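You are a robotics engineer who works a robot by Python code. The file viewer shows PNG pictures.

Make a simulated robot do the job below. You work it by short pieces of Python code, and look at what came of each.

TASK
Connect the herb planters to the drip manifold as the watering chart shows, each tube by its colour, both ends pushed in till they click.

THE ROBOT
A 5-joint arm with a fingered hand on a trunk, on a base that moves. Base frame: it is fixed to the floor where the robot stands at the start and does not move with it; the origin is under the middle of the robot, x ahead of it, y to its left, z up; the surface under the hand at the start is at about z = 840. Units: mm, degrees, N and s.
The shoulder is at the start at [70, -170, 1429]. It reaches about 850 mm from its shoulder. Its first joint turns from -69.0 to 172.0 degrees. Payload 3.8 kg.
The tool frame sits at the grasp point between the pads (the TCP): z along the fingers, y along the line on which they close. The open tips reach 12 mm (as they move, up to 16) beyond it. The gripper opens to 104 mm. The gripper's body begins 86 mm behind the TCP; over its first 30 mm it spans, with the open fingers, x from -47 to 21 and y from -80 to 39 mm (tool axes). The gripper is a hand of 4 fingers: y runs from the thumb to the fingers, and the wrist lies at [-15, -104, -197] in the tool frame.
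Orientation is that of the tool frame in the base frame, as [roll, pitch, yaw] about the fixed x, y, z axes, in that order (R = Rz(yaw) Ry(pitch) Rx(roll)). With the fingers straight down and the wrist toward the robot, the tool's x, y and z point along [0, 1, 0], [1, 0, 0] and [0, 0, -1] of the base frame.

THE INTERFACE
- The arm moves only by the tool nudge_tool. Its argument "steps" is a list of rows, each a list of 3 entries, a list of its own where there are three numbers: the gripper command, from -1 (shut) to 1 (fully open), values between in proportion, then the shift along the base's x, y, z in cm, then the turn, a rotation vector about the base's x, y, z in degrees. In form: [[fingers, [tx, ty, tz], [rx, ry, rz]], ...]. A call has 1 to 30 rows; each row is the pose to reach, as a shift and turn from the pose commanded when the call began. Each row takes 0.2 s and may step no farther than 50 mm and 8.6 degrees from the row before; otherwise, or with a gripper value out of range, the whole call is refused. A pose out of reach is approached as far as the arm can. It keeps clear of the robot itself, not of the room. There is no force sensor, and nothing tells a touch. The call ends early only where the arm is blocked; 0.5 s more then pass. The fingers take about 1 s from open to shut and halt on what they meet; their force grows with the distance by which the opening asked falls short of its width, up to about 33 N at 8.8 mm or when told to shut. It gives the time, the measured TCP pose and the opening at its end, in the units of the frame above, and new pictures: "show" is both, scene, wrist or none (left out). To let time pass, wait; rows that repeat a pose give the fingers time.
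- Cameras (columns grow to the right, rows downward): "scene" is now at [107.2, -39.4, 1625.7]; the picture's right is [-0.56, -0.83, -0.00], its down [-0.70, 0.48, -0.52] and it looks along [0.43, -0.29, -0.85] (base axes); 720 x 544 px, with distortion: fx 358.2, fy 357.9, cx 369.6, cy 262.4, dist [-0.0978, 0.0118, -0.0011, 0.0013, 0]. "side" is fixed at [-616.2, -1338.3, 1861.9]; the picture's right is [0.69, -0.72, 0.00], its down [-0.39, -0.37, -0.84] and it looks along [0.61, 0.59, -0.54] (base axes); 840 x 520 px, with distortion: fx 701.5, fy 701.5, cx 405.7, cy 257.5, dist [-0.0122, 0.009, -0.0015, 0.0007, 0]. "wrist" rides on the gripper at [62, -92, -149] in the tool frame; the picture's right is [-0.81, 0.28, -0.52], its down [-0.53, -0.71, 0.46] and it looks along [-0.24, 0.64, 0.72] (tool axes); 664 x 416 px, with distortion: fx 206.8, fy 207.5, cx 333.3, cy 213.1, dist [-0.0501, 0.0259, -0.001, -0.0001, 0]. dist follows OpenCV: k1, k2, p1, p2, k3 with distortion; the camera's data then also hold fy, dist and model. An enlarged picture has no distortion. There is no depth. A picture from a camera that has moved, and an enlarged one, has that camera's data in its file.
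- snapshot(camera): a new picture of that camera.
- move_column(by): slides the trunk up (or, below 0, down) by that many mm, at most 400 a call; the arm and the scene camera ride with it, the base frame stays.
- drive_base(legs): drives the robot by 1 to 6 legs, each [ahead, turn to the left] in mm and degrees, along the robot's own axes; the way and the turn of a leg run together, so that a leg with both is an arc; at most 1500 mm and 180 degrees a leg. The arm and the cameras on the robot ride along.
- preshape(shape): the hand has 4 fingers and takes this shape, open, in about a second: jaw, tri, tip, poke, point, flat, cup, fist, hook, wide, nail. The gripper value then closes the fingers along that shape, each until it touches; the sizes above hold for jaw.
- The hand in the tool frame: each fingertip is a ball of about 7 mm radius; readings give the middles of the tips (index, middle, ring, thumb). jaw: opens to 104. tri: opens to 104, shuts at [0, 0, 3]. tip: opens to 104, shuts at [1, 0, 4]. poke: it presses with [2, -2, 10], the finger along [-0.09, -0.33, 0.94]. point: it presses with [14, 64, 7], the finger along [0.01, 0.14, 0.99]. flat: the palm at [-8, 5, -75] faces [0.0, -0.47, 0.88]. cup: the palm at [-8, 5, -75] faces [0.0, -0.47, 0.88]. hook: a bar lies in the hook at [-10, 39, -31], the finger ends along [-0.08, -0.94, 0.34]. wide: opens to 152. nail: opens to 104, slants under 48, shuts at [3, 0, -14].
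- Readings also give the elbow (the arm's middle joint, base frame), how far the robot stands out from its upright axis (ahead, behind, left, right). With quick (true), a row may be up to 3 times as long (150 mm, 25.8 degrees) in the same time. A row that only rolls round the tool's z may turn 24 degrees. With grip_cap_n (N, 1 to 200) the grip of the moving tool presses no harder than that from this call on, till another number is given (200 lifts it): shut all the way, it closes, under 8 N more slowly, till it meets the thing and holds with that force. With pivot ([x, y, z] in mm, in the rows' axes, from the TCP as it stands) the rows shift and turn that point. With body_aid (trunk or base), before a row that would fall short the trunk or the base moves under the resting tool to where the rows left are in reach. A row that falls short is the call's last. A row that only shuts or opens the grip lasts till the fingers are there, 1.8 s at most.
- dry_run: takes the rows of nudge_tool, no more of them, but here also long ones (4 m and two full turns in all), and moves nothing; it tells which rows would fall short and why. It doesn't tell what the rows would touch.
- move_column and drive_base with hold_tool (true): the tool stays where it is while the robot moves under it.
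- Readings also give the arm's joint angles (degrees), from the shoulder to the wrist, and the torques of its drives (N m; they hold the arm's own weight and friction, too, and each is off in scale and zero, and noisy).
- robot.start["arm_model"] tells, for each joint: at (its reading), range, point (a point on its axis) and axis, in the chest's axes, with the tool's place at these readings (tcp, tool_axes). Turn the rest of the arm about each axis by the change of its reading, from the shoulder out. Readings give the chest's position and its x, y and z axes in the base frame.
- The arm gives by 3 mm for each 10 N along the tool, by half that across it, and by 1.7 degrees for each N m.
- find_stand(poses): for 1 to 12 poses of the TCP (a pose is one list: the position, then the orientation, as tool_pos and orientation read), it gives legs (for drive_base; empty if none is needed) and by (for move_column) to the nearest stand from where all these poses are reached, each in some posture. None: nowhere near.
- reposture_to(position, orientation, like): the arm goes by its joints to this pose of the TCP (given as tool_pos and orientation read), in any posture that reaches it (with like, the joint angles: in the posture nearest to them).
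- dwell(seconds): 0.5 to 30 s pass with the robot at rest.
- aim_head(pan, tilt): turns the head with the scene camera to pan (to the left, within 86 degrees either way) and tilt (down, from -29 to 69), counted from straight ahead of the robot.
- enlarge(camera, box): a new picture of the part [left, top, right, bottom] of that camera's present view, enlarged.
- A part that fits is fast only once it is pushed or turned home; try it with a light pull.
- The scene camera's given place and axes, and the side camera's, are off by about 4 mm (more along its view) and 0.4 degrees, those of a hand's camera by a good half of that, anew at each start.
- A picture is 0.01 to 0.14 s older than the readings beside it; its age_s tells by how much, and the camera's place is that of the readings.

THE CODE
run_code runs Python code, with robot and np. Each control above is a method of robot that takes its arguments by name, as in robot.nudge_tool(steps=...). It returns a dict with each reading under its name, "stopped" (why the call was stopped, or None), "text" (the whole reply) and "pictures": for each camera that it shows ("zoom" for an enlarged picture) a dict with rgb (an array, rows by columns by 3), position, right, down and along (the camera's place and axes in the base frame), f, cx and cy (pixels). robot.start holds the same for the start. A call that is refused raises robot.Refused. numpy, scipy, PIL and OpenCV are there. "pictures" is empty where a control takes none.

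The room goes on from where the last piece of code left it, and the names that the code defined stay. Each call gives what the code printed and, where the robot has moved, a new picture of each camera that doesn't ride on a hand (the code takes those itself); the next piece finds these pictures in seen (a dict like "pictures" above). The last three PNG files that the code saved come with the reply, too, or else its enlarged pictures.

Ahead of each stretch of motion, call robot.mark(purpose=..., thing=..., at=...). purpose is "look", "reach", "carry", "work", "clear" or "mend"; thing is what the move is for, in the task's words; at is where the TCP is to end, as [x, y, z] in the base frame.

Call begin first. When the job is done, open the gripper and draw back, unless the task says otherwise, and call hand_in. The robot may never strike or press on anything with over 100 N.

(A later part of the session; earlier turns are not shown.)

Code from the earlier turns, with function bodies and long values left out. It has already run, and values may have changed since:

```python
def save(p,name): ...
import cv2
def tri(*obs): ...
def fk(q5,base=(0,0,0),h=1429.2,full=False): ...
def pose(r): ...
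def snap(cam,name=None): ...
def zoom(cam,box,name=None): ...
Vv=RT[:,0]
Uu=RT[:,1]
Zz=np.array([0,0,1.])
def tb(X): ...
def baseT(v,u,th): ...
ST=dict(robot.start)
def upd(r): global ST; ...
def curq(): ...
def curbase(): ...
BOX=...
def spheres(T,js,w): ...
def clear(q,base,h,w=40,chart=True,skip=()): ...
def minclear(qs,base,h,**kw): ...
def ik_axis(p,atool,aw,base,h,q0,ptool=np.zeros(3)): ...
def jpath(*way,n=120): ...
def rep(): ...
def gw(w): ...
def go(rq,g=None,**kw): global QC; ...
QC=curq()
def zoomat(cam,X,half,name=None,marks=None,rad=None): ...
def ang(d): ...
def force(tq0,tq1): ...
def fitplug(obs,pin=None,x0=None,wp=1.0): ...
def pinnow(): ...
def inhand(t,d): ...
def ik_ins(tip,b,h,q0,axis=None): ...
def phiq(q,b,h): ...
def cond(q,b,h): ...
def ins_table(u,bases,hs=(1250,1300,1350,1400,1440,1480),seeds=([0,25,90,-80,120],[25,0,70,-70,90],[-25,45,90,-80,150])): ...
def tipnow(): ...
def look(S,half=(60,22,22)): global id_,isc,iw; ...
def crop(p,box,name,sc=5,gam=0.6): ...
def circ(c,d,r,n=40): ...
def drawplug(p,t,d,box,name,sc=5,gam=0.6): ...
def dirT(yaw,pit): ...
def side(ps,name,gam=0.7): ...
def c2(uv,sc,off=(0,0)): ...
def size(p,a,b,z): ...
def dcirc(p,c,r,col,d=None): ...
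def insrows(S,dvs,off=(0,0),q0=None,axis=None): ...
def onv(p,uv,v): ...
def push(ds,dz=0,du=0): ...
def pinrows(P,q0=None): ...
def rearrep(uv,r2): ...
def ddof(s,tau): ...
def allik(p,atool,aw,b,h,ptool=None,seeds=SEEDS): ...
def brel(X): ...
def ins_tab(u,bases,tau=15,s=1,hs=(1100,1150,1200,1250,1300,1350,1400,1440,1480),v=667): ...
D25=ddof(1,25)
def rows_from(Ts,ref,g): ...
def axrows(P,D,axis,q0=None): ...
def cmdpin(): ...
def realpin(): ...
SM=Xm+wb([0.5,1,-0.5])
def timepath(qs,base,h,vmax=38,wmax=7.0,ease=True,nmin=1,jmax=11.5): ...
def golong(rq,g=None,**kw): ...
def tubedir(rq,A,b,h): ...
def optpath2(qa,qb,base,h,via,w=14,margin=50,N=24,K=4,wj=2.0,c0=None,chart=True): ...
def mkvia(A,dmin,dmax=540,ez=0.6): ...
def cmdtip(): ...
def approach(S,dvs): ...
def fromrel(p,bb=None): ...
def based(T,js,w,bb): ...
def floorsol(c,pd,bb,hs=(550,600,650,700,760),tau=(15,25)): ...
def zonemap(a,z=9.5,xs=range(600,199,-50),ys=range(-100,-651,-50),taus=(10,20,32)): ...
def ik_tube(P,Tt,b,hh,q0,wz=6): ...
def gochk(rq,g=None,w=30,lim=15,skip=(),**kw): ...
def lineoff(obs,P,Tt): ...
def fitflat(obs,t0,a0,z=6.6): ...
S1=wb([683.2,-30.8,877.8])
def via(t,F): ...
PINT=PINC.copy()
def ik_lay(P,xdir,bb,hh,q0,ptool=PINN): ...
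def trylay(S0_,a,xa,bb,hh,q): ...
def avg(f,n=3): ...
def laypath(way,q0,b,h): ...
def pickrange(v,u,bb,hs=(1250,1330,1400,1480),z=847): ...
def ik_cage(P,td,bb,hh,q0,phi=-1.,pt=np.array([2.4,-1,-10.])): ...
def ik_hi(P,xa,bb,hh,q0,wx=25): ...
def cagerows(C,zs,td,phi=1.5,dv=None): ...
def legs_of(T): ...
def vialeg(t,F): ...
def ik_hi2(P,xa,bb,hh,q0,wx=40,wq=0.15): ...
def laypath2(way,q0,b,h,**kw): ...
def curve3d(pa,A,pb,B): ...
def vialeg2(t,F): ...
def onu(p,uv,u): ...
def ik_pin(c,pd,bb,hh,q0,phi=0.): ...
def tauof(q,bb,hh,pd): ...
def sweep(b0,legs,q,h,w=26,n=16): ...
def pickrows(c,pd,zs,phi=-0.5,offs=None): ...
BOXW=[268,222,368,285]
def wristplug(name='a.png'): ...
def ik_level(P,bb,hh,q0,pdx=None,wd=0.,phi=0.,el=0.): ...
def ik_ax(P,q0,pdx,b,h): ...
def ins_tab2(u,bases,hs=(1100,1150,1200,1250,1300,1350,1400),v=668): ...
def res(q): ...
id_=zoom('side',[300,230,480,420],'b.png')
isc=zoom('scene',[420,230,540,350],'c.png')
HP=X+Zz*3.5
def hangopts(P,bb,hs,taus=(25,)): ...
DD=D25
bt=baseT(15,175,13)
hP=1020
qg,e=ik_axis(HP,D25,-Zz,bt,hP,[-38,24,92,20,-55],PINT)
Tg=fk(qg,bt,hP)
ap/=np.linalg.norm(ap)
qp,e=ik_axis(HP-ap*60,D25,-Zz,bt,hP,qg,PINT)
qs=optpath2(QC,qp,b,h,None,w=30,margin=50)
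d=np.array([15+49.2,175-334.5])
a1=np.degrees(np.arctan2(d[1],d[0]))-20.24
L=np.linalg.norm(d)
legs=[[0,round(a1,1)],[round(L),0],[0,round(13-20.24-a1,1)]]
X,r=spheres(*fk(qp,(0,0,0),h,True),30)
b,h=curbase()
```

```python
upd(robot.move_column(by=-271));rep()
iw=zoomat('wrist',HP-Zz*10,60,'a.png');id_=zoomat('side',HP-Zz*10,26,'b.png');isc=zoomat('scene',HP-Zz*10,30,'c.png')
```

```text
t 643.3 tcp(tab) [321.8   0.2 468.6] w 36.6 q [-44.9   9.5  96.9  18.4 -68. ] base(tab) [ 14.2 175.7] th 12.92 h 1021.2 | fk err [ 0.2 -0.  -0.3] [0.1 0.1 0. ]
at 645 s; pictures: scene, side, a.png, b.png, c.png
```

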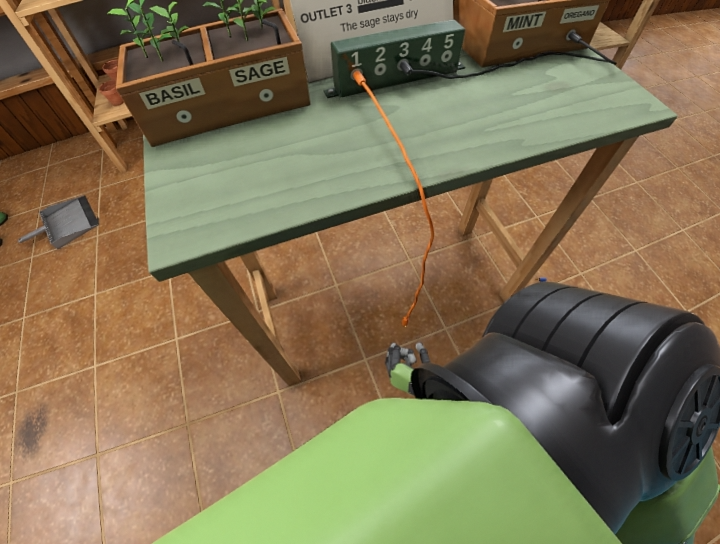

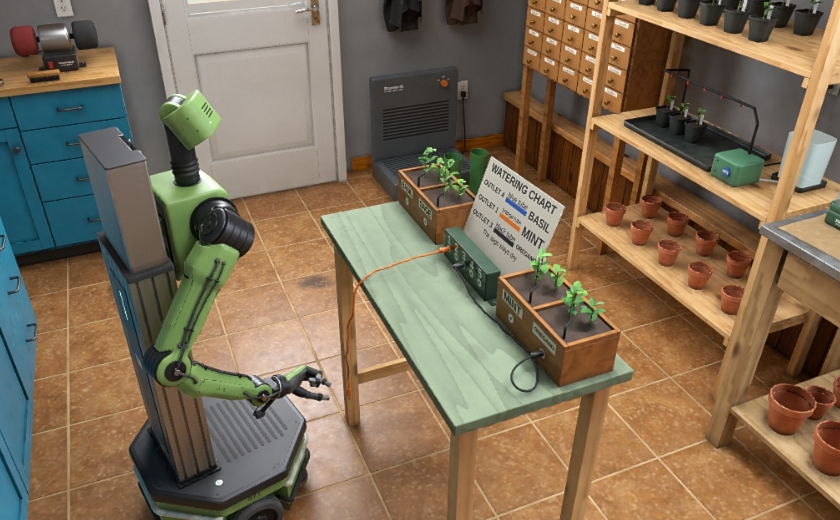

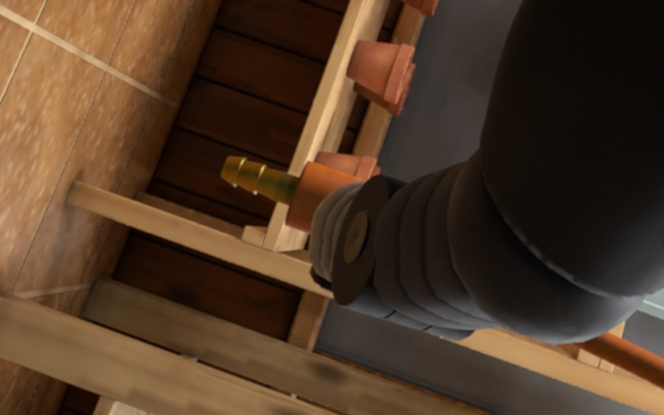

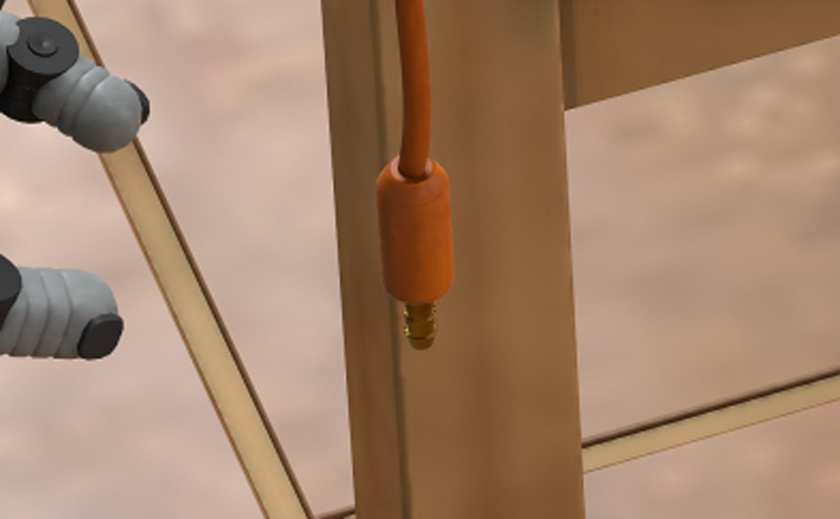

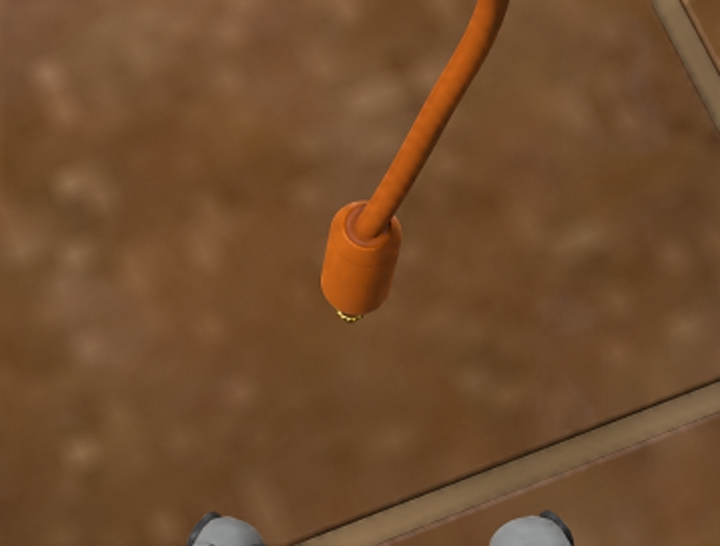

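```python
Tx,e1=tri((iw,(226,167)),(id_,(421,343)));Rx,e2=tri((id_,(414,168)),(isc,(367,220)));print(tb(Tx).round(1),e1,tb(Rx).round(1),e2)
for k in range(3):
    z=zoomat('side',HP-Zz*10,26);hsv=cv2.cvtColor(z['rgb'],cv2.COLOR_RGB2HSV);m=(hsv[200:280,:,0]<13)&(hsv[200:280,:,1]>190);print(np.nonzero(m)[1].mean().round(1),end=' ')
HP=Tx+Zz*34
b,h=curbase();lag=pose(ST)[:3,3]-fk(QC,b,h)[:3,3]
cur=realpin();o=cur-HP;print(tb(o))
rq=axrows([HP+o*f-lag for f in (0.8,0.5,0.22,0.06,0)],D25,-Zz)
go(rq,g=[gw(34),gw(32),gw(30),gw(28),gw(28)])
iw=zoomat('wrist',HP-Zz*10,55,'a.png');id_=zoomat('side',HP-Zz*10,22,'b.png');isc=zoomat('scene',HP-Zz*10,30,'c.png')
```

```text
[381.5 -23.7 432.6] [0.4, 0.4] [382.4 -24.7 478.2] [0.4, 0.4]
416.6 416.3 416.3 [-57.2  21.8  -0.2]
t 651.0 tcp(tab) [380.1 -20.3 469.8] w 24.9 q [-38.3  15.8  94.8  14.3 -62. ] base(tab) [ 14.2 175.6] th 12.92 h 1021.2 | fk err [-0.9 -1.7 -1. ] [-0.1  0.  -0. ]
  q-QC [ 0.   0.  -0.1  0.1 -0.8] lag(tab) [-0.1 -0.7 -0.3]
at 653 s; pictures: scene, side, a.png, b.png, c.png
```

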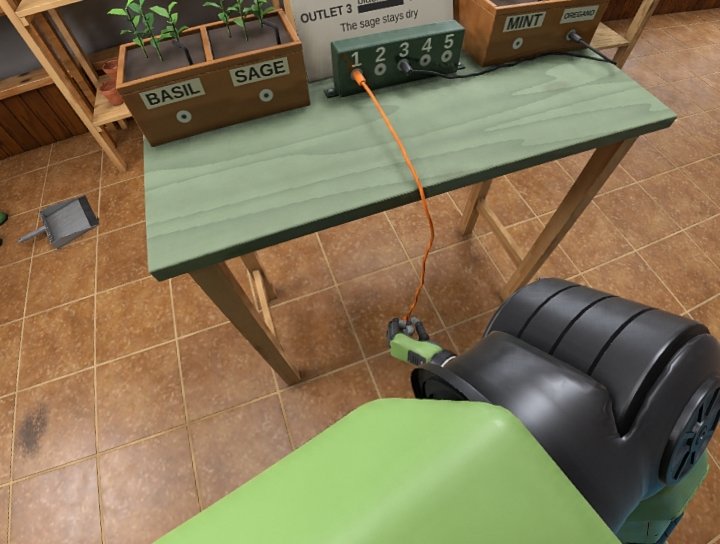

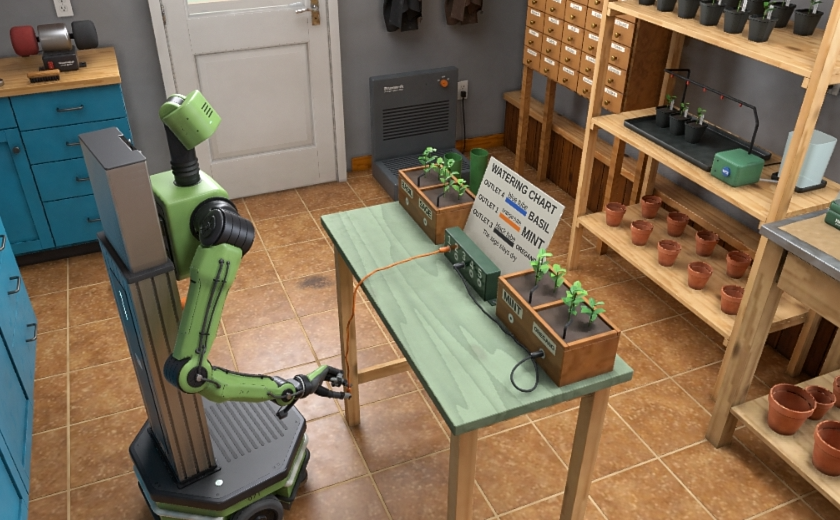

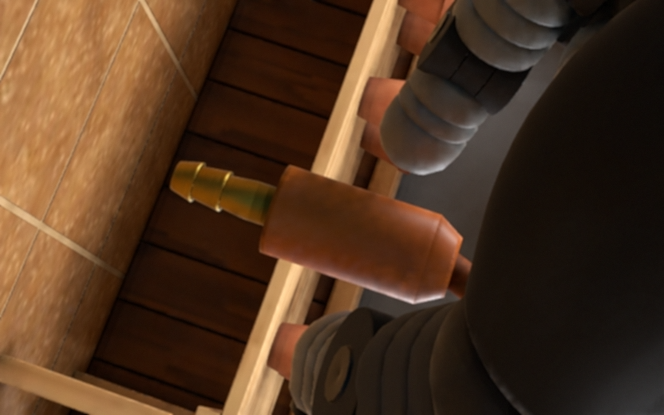

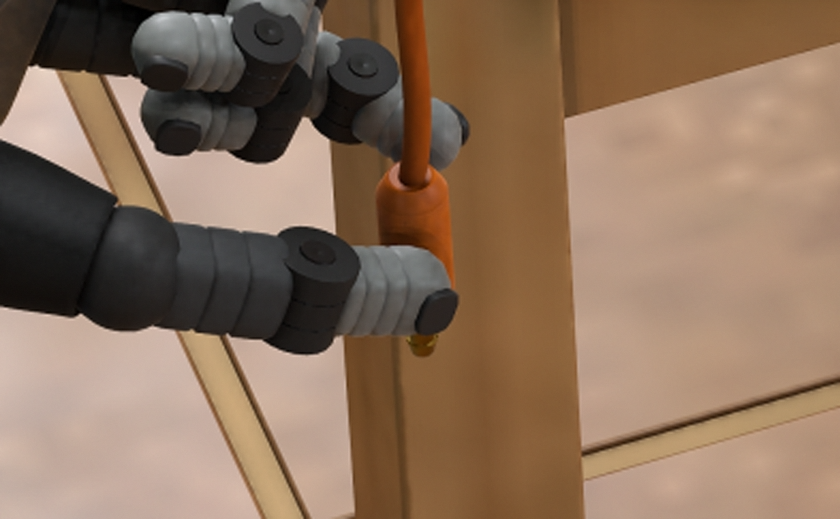

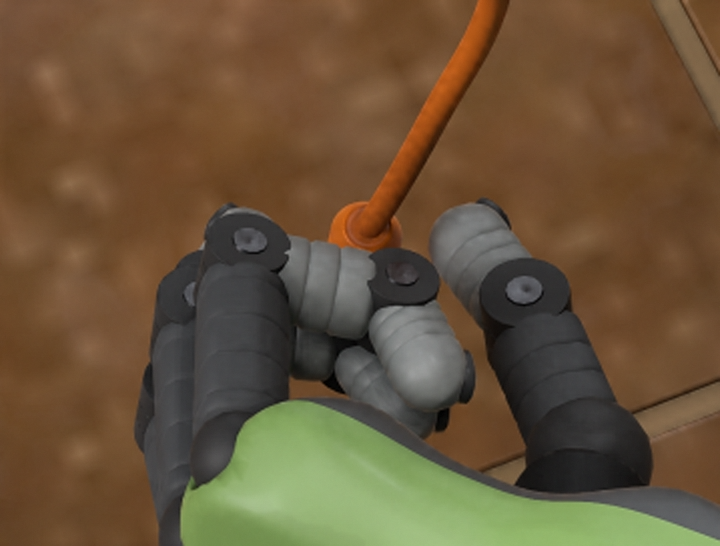

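```python
go(np.array([QC]),g=-1,grip_cap_n=10);print(ST['fingertips'])
iw=zoom('wrist',BOXW,'a.png');id_=zoomat('side',HP-Zz*10,22,'b.png')
```

```text
t 657.5 tcp(tab) [380.  -20.1 469.8] w 8.1 q [-38.3  15.7  94.8  14.3 -62.1] base(tab) [ 14.2 175.6] th 12.92 h 1021.2 | fk err [-0.9 -1.4 -1.1] [-0.1  0.  -0.1]
  q-QC [ 0.  -0.1 -0.1  0.1 -0.9] lag(tab) [-0.2 -0.2 -0.4]
[[1.3, 9.0, 4.9], [-9.4, -3.0, -52.9], [-24.5, -7.0, -60.7], [-0.4, -13.4, 2.7]]
at 657 s; pictures: scene, side, a.png, b.png
```

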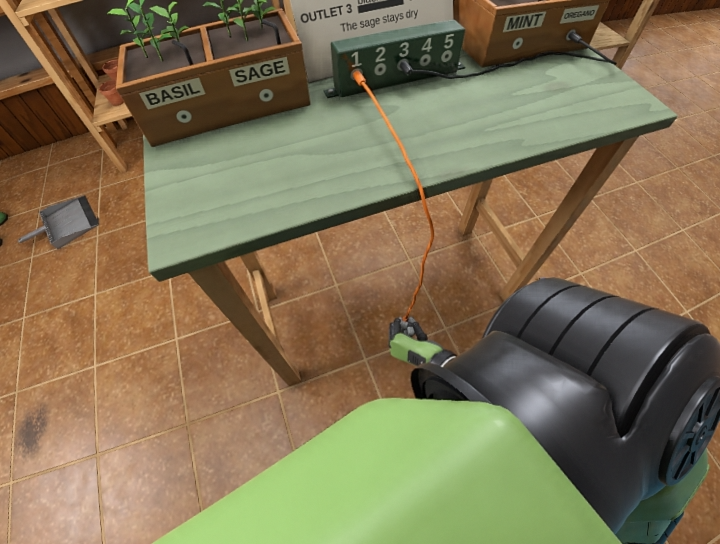

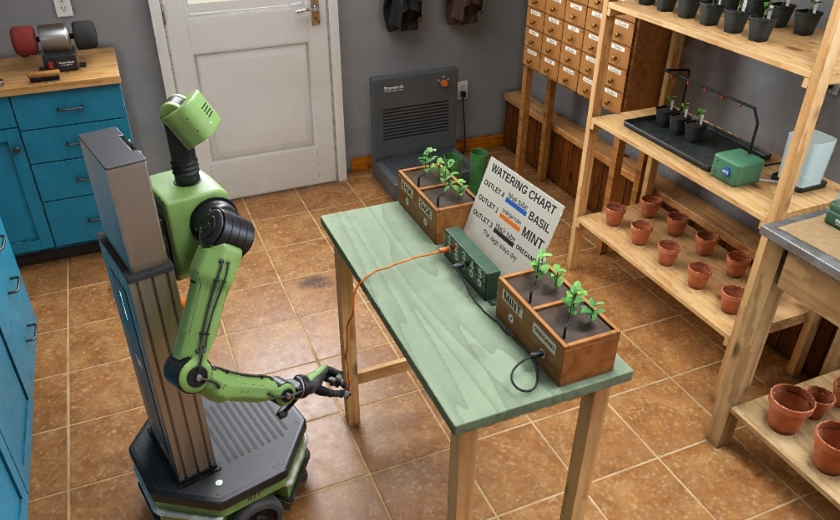

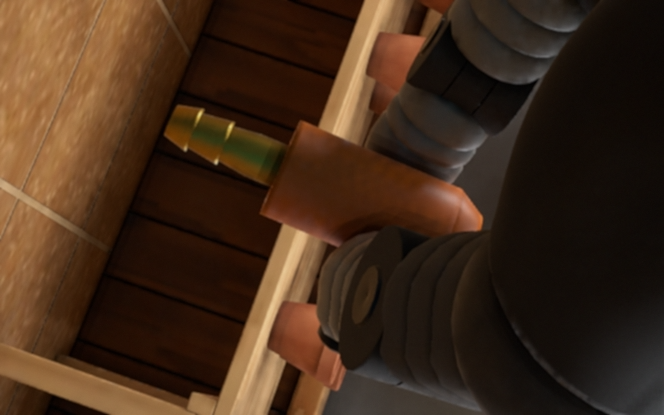

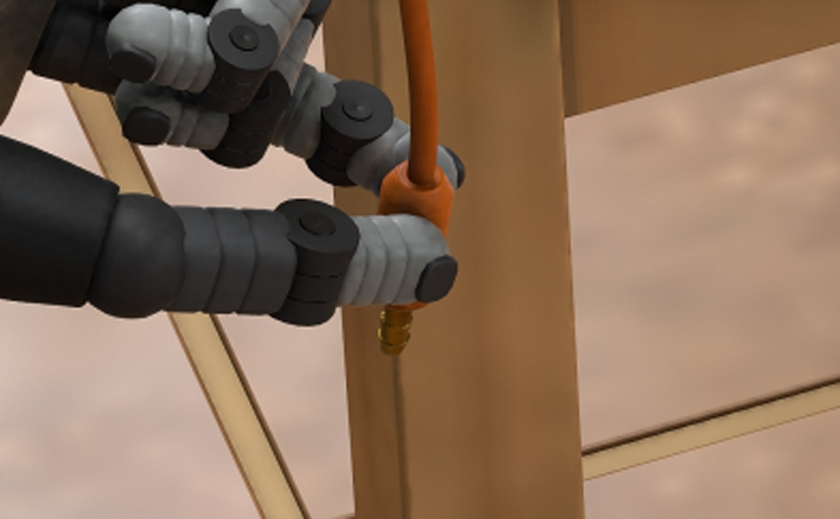

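```python
ow=[(iw,'tip',(170,122)),(iw,'front',(283,168)),(iw,'side',(302,122)),(iw,'side',(452,184)),(iw,'side',(260,213)),(iw,'side',(335,246))]
os_=[(id_,'tip',(391,348)),(id_,'rear',(424,176)),(id_,'side',(380,200)),(id_,'side',(452,205))]
t3,d3,e=fitplug(ow+os_,None,(Tx,-Zz));print(e);TT,DD=inhand(t3,d3)
b,h=curbase()
ins_tab2(-365,[(14.2,175.6,12.9)],hs=(1150,1200,1250,1300,1350))
```

```text
0.5334634531330378
tip in tool [33.3 -5.2 12.5] tau 15.3 yaw 1.0 grip behind tip 33.9 axis off pinch [ 0.2 -3.6 -0.3]
(14.2, 175.6, 12.9)
   h1150 phi 6 q [ 35  50  66 -86  82] cond 0.34  tab (29, 10) pl (5, 7)
   h1200 phi 5 q [ 33  48  61 -80  84] cond 0.36  tab (29, 10) pl (5, 7)
   h1250 phi 2 q [ 33  45  53 -72  86] cond 0.42  tab (30, 10) pl (5, 7)
   h1300 phi 0 q [ 36  43  40 -63  85] cond 0.6  tab (31, 10) pl (5, 7)
at 657 s; pictures: none, as the robot has not moved
```

```python
BOX.pop('tubeO',None)
hI=1230;ANC=S1-Vv*30
qa,e=ik_ins(SM-Vv*28,b,hI,[25,48,65,-75,88]);qm,e2=ik_ins(SM-Vv*75+Zz*10-Uu*25,b,hI,qa);print(qa.round(),qm.round(),e,e2)
qs=optpath2(QC,qm,b,hI,mkvia(ANC,500,dmax=560),w=14,margin=50,N=28,K=5)
print(minclear(qs,b,hI,w=14));tubedir(qs[::10],ANC,b,hI)
```

```text
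[ 17.  51.  74. -81.  94.] [  2.  59.  84. -83. 104.] 9.817269438843572e-06 1.5451616532557962e-05
{'table': (38, 10), 'plR': (49, 7), 'plL': (297, 4), 'man': (99, 4), 'plantsR': (81, 6), 'plantsL': (315, 4), 'legR': (92, 10), 'legL': (235, 6), 'barR': (598, 10), 'barL': (521, 6), 'chart': (193, 4)}
[-38.  16.  95.  14. -61.] [380. -22. 678.] fingers [ 0.8 -0.3 -0.4] to anchor(tool) [-0.9  0.3  0.4] 339
[-45.  31.  86.  42. -42.] [341. -83. 705.] fingers [ 0.9 -0.1 -0.4] to anchor(tool) [-0.7  0.4  0.6] 360
[-47.  41.  70.  68. -22.] [ 300. -154.  721.] fingers [ 0.9  0.2 -0.5] to anchor(tool) [-0.6  0.5  0.6] 406
[-44.  47.  50.  88.  -1.] [ 270. -233.  742.] fingers [ 0.8  0.3 -0.6] to anchor(tool) [-0.5  0.7  0.6] 454
[-40.  52.  36.  99.  23.] [ 266. -287.  779.] fingers [ 0.6  0.4 -0.7] to anchor(tool) [-0.3  0.8  0.6] 474
[-39.  60.  32. 100.  50.] [ 297. -323.  826.] fingers [ 0.4  0.5 -0.8] to anchor(tool) [-0.1  0.8  0.5] 464
[-38.  70.  32.  91.  77.] [ 351. -360.  866.] fingers [ 0.2  0.6 -0.8] to anchor(tool) [0.2 0.8 0.5] 447
[-38.  77.  31.  75. 100.] [ 416. -410.  893.] fingers [ 0.2  0.5 -0.8] to anchor(tool) [0.6 0.6 0.5] 448
[-35.  80.  34.  54. 116.] [ 482. -460.  907.] fingers [ 0.3  0.4 -0.9] to anchor(tool) [0.8 0.1 0.5] 463
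[-32.  81.  46.  26. 124.] [ 551. -473.  905.] fingers [ 0.4  0.3 -0.9] to anchor(tool) [ 0.8 -0.4  0.4] 454
[-25.  78.  63.  -7. 124.] [ 605. -451.  903.] fingers [ 0.6  0.1 -0.8] to anchor(tool) [ 0.7 -0.7  0.2] 424
[-13.  70.  77. -46. 116.] [ 611. -436.  906.] fingers [ 0.5 -0.2 -0.8] to anchor(tool) [ 0.5 -0.8 -0.1] 409
at 657 s; pictures: none, as the robot has not moved
```

```python
robot.mark(purpose='carry',thing='orange tube: second plug to the mint planter',at=(SM-Vv*60).round().tolist())
upd(robot.move_column(by=round(hI-h)));b,h=curbase()
qs2=np.vstack([qs,jpath(qm,qa,n=20)[1:]]);rq=timepath(qs2,b,h,vmax=36,wmax=7.5);print(len(rq))
gochk(rq,w=14)
look(SM,(70,26,30));z=zoom('side',[370,220,600,420],'c.png')
```

```text
37
t 664.6 tcp(tab) [ 409.9 -404.4  889.5] w 6.8 q [-37.7  76.2  31.   78.2  97.2] base(tab) [ 13.4 176. ] th 12.92 h 1226.0 | fk err [-1.7  1.   0.4] [ 0.1 -0.  -0. ]
  q-QC [ 0.1  0.3 -0.4  0.9 -0.5] lag(tab) [-0.2 -0.4  3.6]
t 668.5 tcp(tab) [ 619.5 -369.4  881.9] w 8.0 q [ 16.5  51.1  74.  -81.3  93.3] base(tab) [ 13.8 175.8] th 12.92 h 1227.9 | fk err [-0.5  0.3 -0.5] [ 0.   0.  -0.1]
  q-QC [-0.1  0.1  0.4 -0.  -0.8] lag(tab) [0.1 0.7 1.4]
pred tip/socket px  wrist [[403.0, 240.0], [269.0, 171.0]] side [[338.0, 281.0], [505.0, 240.0]] scene [[393.0, 321.0], [328.0, 235.0]]
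at 669 s; pictures: scene, side, a.png, b.png, c.png
```

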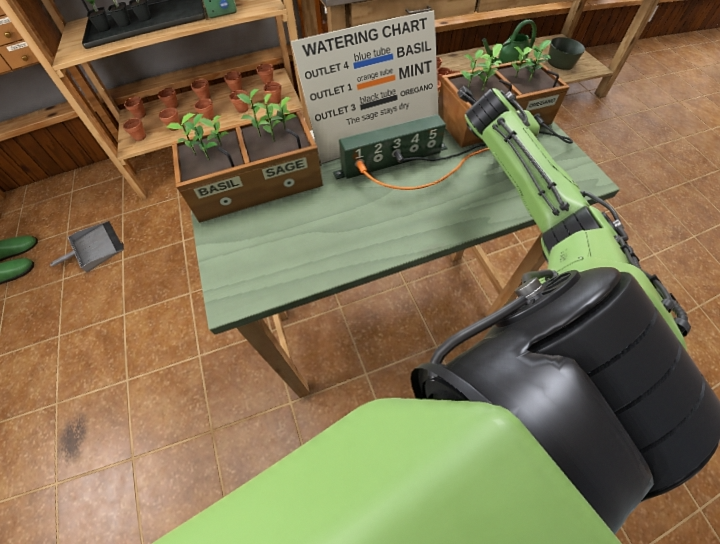

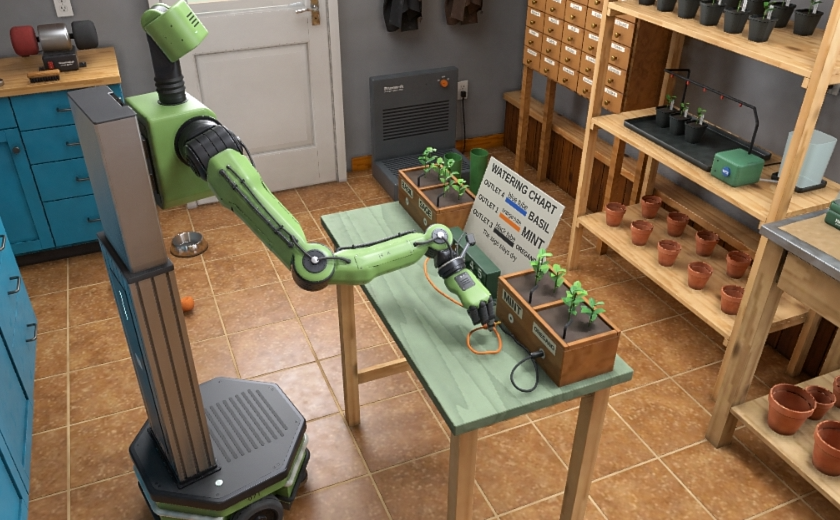

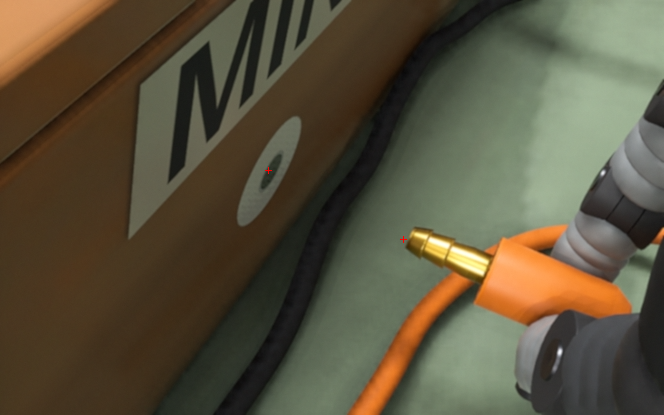

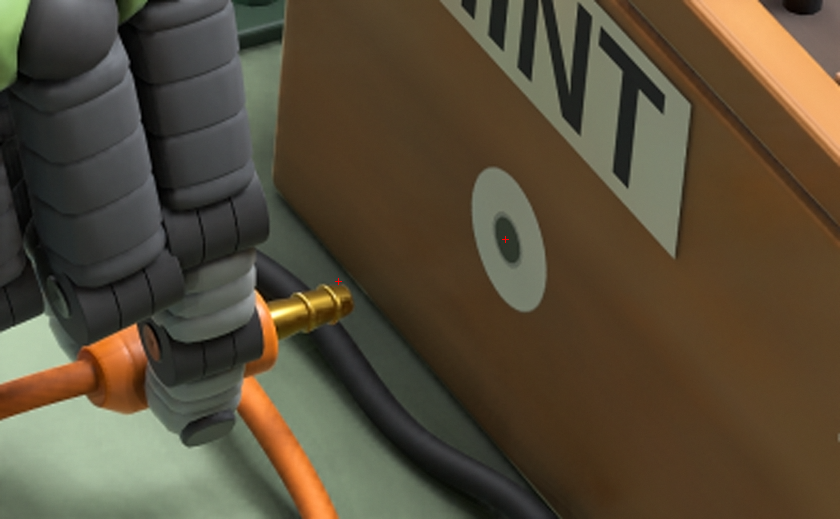

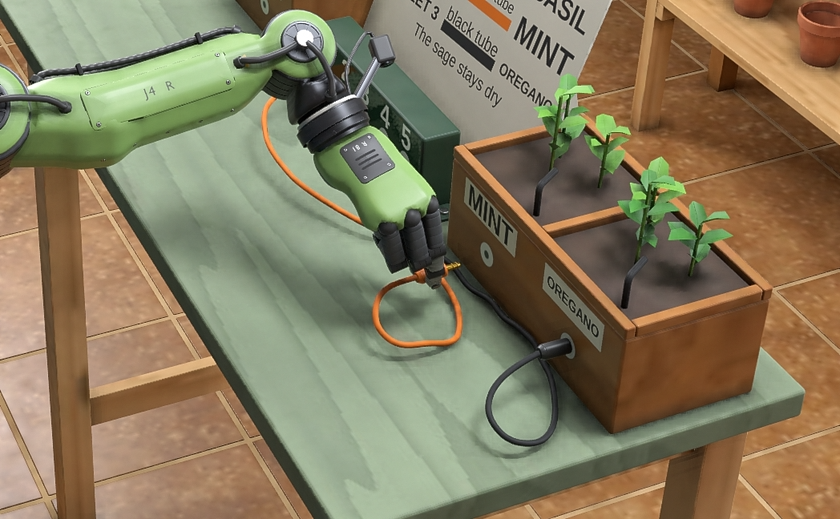

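```python
Sx,r_=tri((iw,(270,171)),(id_,(508,240)));print('hole',tb(Sx),r_,'SM',tb(SM))
Tx,r_=tri((iw,(410,239)),(id_,(352,298)));print('tip',tb(Tx),r_,'pred',tb(tipnow()))
T=pose(ST)
t,d,rms=fitplug([(iw,'tip',(410,239)),(iw,'front',(493,274)),(iw,'side',(503,237)),(iw,'side',(610,283)),(iw,'side',(475,304)),(iw,'side',(525,325)),(id_,'tip',(352,298)),(id_,'rear',(92,378))],pinnow(),(tipnow(),T[:3,:3]@DD))
print(tb(t),tb(d),rms)
print(inhand(t,d), TT,DD)
look(SM)
```

```text
hole [ 682.5 -365.4  877.8] [0.3, 0.3] SM [ 682.4 -365.1  877.8]
tip [ 654.7 -366.6  875.7] [0.9, 0.9] pred [ 654.7 -363.9  877.3]
[ 654.1 -366.3  875.7] [ 1.  0. -0.] 0.6342228463045947
tip in tool [32.2 -3.2 14.3] tau 17.4 yaw -0.0 grip behind tip 33.6 axis off pinch [-0.3 -1.   1.1]
(array([32.2, -3.2, 14.3]), array([ 1. , -0. ,  0.3])) [33.3 -5.2 12.5] [1.  0.  0.3]
pred tip/socket px  wrist [[414.0, 246.0], [257.0, 165.0]] side [[338.0, 281.0], [505.0, 240.0]] scene [[400.0, 324.0], [325.0, 227.0]]
at 669 s; pictures: a.png, b.png, c.png
```

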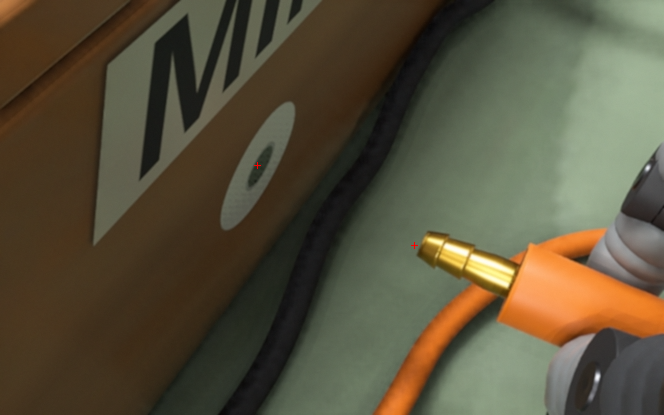

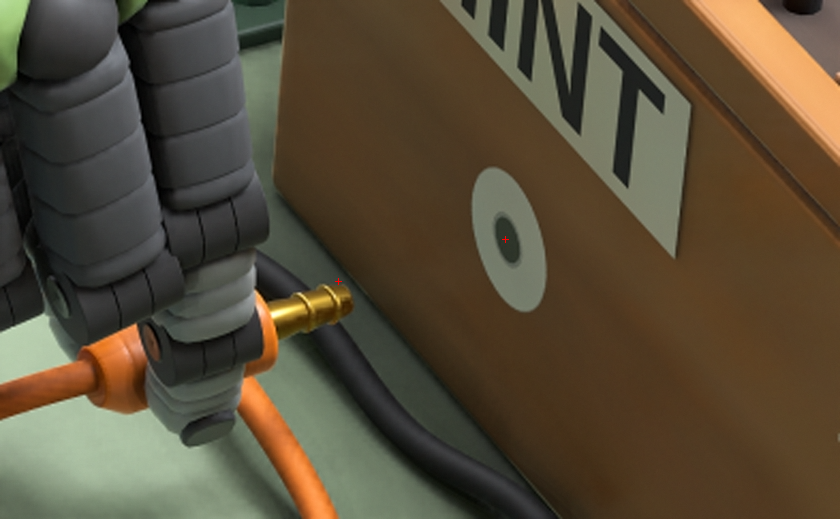

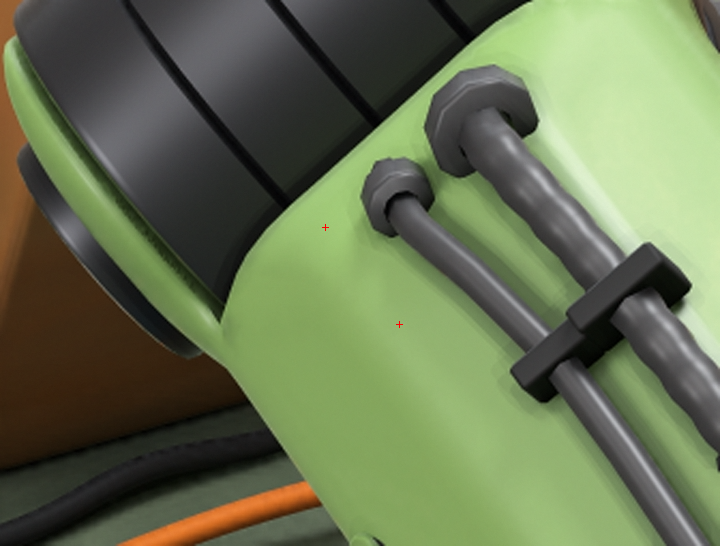

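```python
Sx,r_=tri((iw,(262,165)),(id_,(508,240)));print('hole',tb(Sx),r_)
Tx,r_=tri((iw,(421,243)),(id_,(352,298)));print('tip',tb(Tx),r_)
TT,DD=inhand(t,d)
robot.mark(purpose='work',thing='orange tube plug into the mint socket',at=[float(x) for x in (Sx-Vv*18)])
rq=approach(Sx,(-21,-12,-6,-4));print(rq.round(1),QC)
go(rq)
look(Sx,(50,18,30))
```

```text
hole [ 682.2 -365.7  878. ] [0.4, 0.4]
tip [ 654.8 -366.7  875.8] [0.7, 0.7]
tip in tool [32.2 -3.2 14.3] tau 17.4 yaw -0.0 grip behind tip 33.6 axis off pinch [-0.3 -1.   1.1]
[[ 17.2  50.7  73.  -80.   95.9]
 [ 20.1  49.8  70.  -79.   94.1]
 [ 22.   49.2  68.  -78.3  93. ]
 [ 22.6  49.   67.3 -78.1  92.6]] [ 16.6  51.   73.6 -81.3  94.1]
t 669.8 tcp(tab) [ 644.  -369.2  882.6] w 8.0 q [ 22.7  49.2  67.4 -78.2  91.8] base(tab) [ 13.9 175.7] th 12.92 h 1227.9 | fk err [-2.1 -0.4  0.4] [-0.2  0.  -0.1]
  q-QC [ 0.1  0.2  0.1 -0.1 -0.8] lag(tab) [-0.3 -1.1  2.2]
pred tip/socket px  wrist [[350.0, 207.0], [326.0, 201.0]] side [[413.0, 265.0], [429.0, 257.0]] scene [[363.0, 284.0], [353.0, 275.0]]
at 670 s; pictures: scene, side, a.png, b.png, c.png
```

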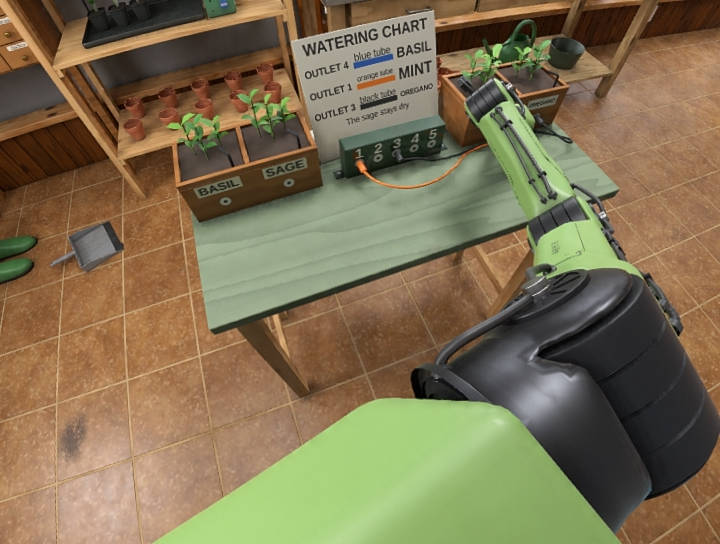

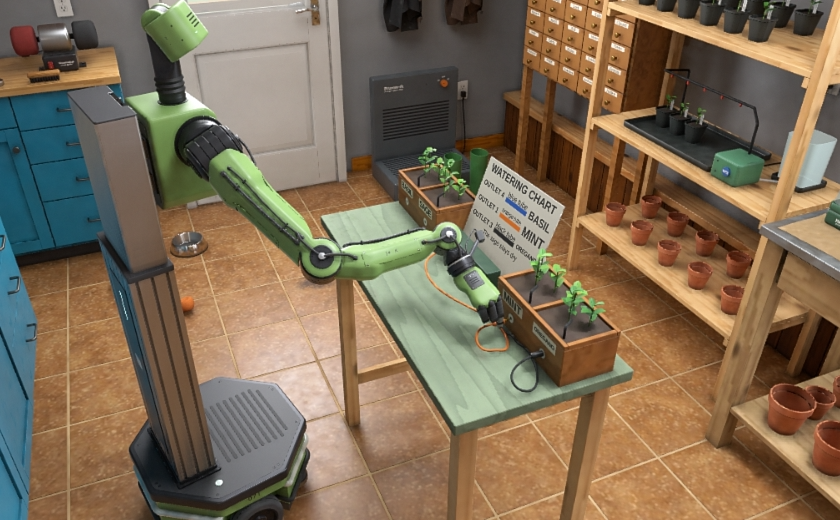

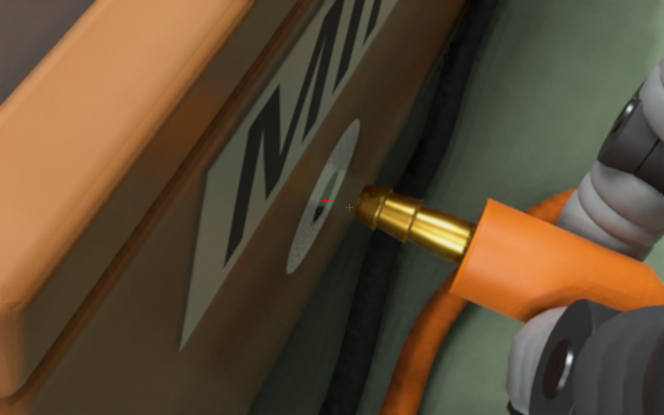

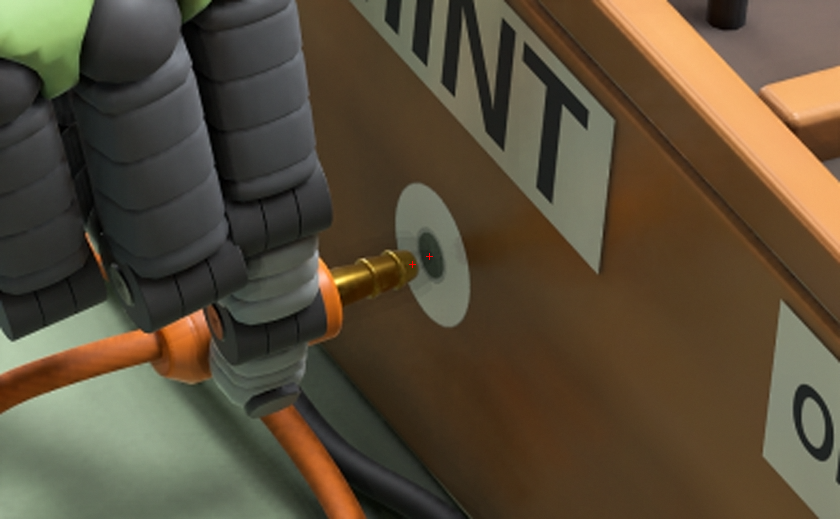

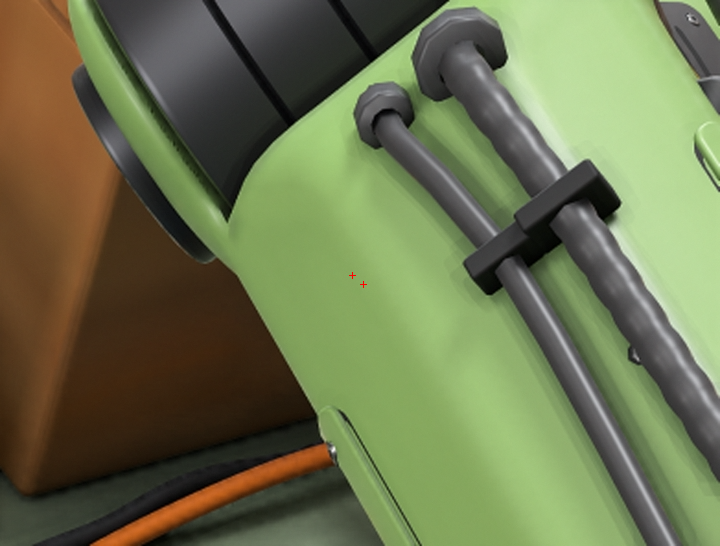

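```python
Sx,r_=tri((iw,(324,197)),(id_,(431,256)));print('hole',tb(Sx),r_)
Tx,r_=tri((iw,(359,202)),(id_,(411,264)));print('tip',tb(Tx),r_, 'diff',tb(Sx-Tx))
tq0=ST['joint torques']
go(insrows(cmdtip()+(Sx-Tx),(-1.5,2,6,9,10)))
print('force',tb(force(tq0,ST['joint torques'])), 'tip',tb(tipnow()))
look(Sx,(50,18,30))
```

```text
hole [ 682.4 -365.9  878.2] [0.1, 0.1]
tip [ 678.1 -367.1  878.8] [0.1, 0.1] diff [ 4.3  1.2 -0.5]
t 671.1 tcp(tab) [ 654.9 -369.2  882.3] w 8.0 q [ 27.3  47.8  62.4 -76.6  89.2] base(tab) [ 12.4 176.8] th 12.87 h 1228.4 | fk err [-0.5  1.   0.9] [-0.1  0.  -0.1]
  q-QC [-0.2  0.2  0.5 -0.3 -0.8] lag(tab) [-1.  -0.7  2.5]
force [-9.9  1.1  2.7] tip [ 689.8 -366.1  877.7]
pred tip/socket px  wrist [[309.0, 196.0], [360.0, 215.0]] side [[445.0, 256.0], [401.0, 263.0]] scene [[340.0, 271.0], [358.0, 290.0]]
at 671 s; pictures: scene, side, a.png, b.png, c.png
```

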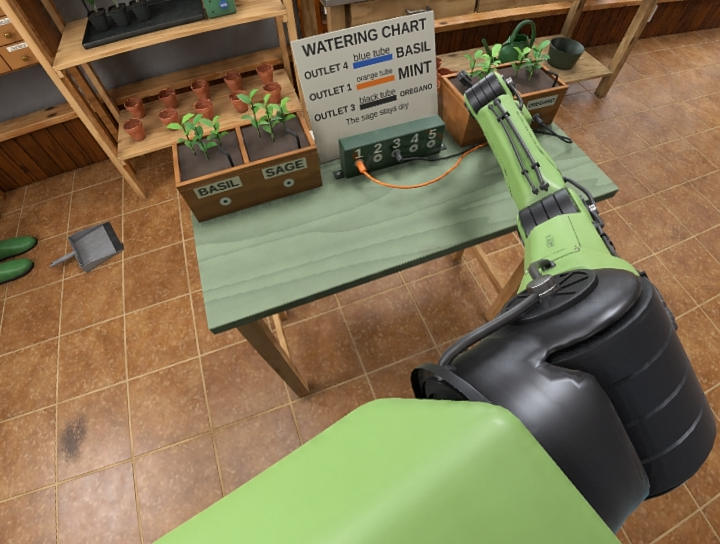

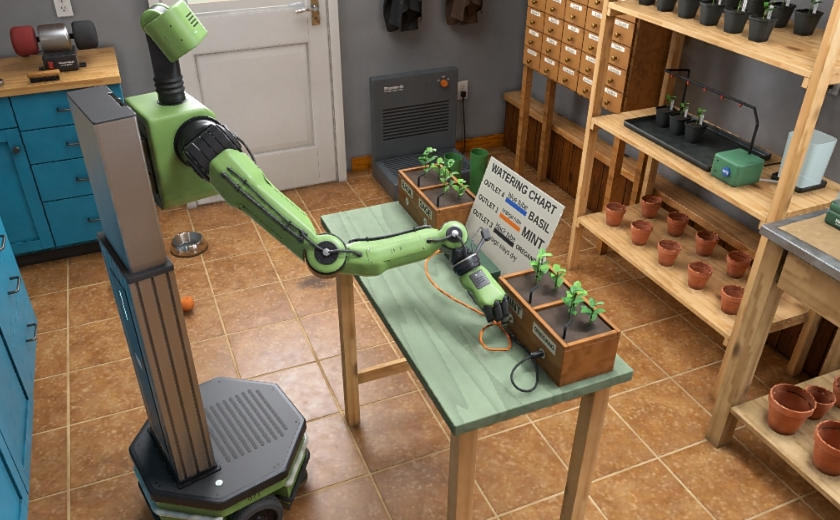

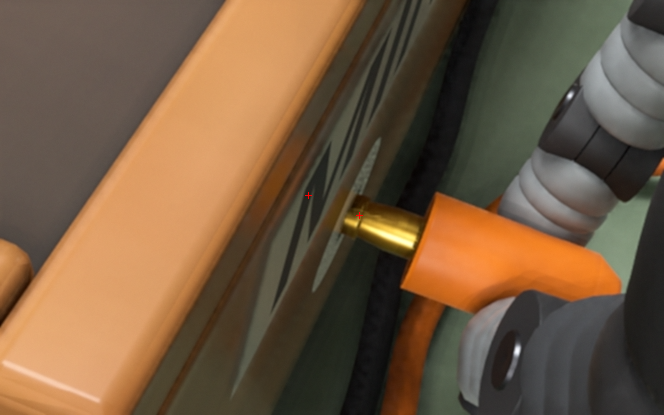

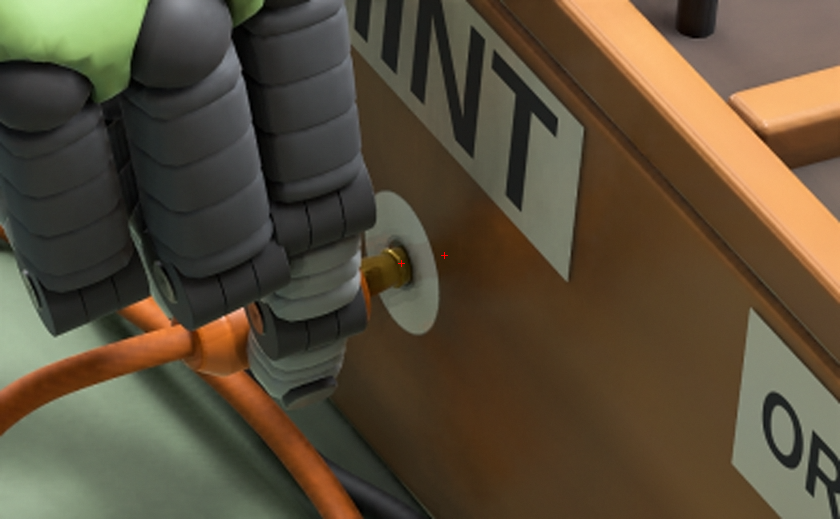

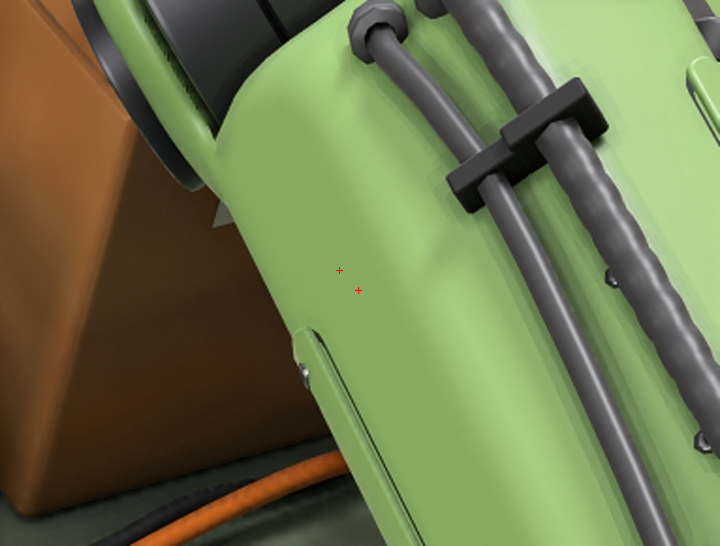

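```python
b,h=curbase()
c0=cmdtip()
rq=insrows(c0+Uu*1.0,(4,8,12,15,19))
for q in [QC]+list(rq): print({k:(round(v[0],1),v[1]) for k,v in clear(q,b,h,w=10).items() if v[0]<40})
```

```text
{'table': (30, 10), 'plR': (16, 7), 'plantsR': (34, 4)}
{'table': (30, 10), 'plR': (12, 7), 'plantsR': (31, 4)}
{'table': (30, 10), 'plR': (8, 7), 'plantsR': (27, 4)}
{'table': (30, 10), 'plR': (4, 7), 'plantsR': (24, 4)}
{'table': (30, 10), 'plR': (1, 7), 'plantsR': (21, 4)}
{'table': (30, 10), 'plR': (-3, 7), 'plantsR': (18, 4)}
at 671 s; pictures: none, as the robot has not moved
```

```python
print(BOX['plR'])
T,js=fk(curq(),b,h,True);X,r=spheres(T,js,10);X=tb(X)
for i,(x,rr) in enumerate(zip(X,r)): print(i,x.round(0),rr)
zoomat('side',pose(ST)[:3,3]+np.array([0,0,70]),70,'a.png')
p=snap('wrist');save(p,'b.png')
```

```text
([682, -575, 840], [822, -294, 955])
0 [ 581. -245. 1054.] 50.0
1 [ 599. -289. 1010.] 45.0
2 [ 610. -332.  981.] 35.0
3 [ 616. -369.  966.] 33.0
4 [ 669. -259. 1032.] 28.0
5 [ 639. -385.  964.] 13.0
6 [ 648. -399.  929.] 11.0
7 [ 658. -381.  883.] 7.0
8 [ 624. -303.  972.] 18.0
9 [ 640. -331.  925.] 12.0
10 [ 655. -357.  879.] 7.0
11 [ 613. -400.  918.] 11.0
12 [ 302. -188. 1040.] 62.0
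13 [ 372. -202. 1043.] 55.0
14 [ 442. -216. 1047.] 52.0
15 [ 511. -231. 1051.] 48.0
16 [ 173.  -37. 1172.] 60.0
17 [ 229. -102. 1115.] 60.0
at 671 s; pictures: a.png, b.png
```

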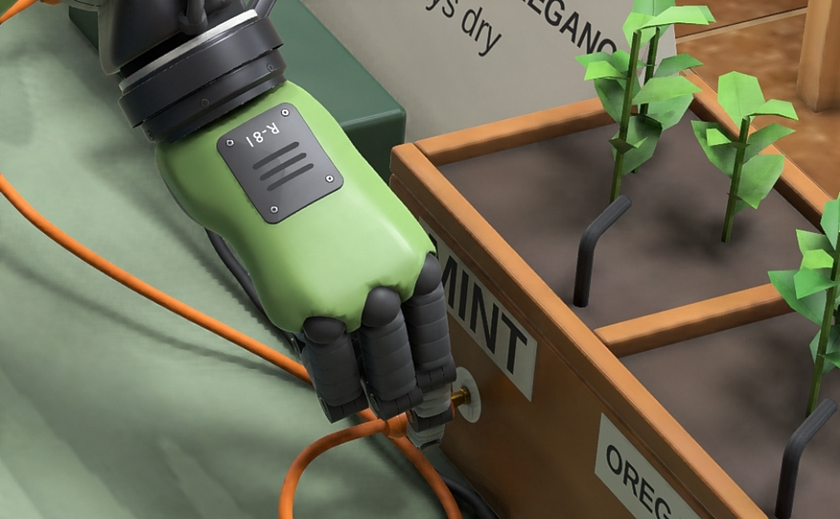

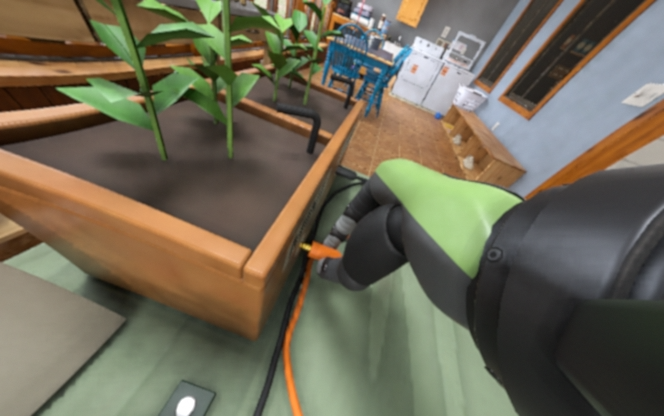

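```python
c0=cmdtip()
rq=np.vstack([QC,QC,insrows(c0+Uu*1.0,(4,8,11,13,15))])
go(rq,grip_cap_n=22)
print('force',tb(force(tq0,ST['joint torques'])), 'tip',tb(tipnow()))
look(Sx,(50,18,30))
```

```text
t 672.9 tcp(tab) [ 665.  -368.3  882. ] w 6.1 q [ 32.4  46.5  56.3 -75.3  86.6] base(tab) [  9.6 176.6] th 12.88 h 1227.9 | fk err [-2.5  0.9 -0.9] [ 0.1  0.3 -0.1]
  q-QC [-0.5  0.3  0.8 -1.3 -0.5] lag(tab) [-4.9 -1.3  1. ]
force [-25.9   2.5   8.2] tip [ 699.9 -365.3  877.3]
pred tip/socket px  wrist [[269.0, 184.0], [393.0, 227.0]] side [[470.0, 247.0], [370.0, 271.0]] scene [[328.0, 257.0], [375.0, 303.0]]
at 673 s; pictures: scene, side, a.png, b.png, c.png
```

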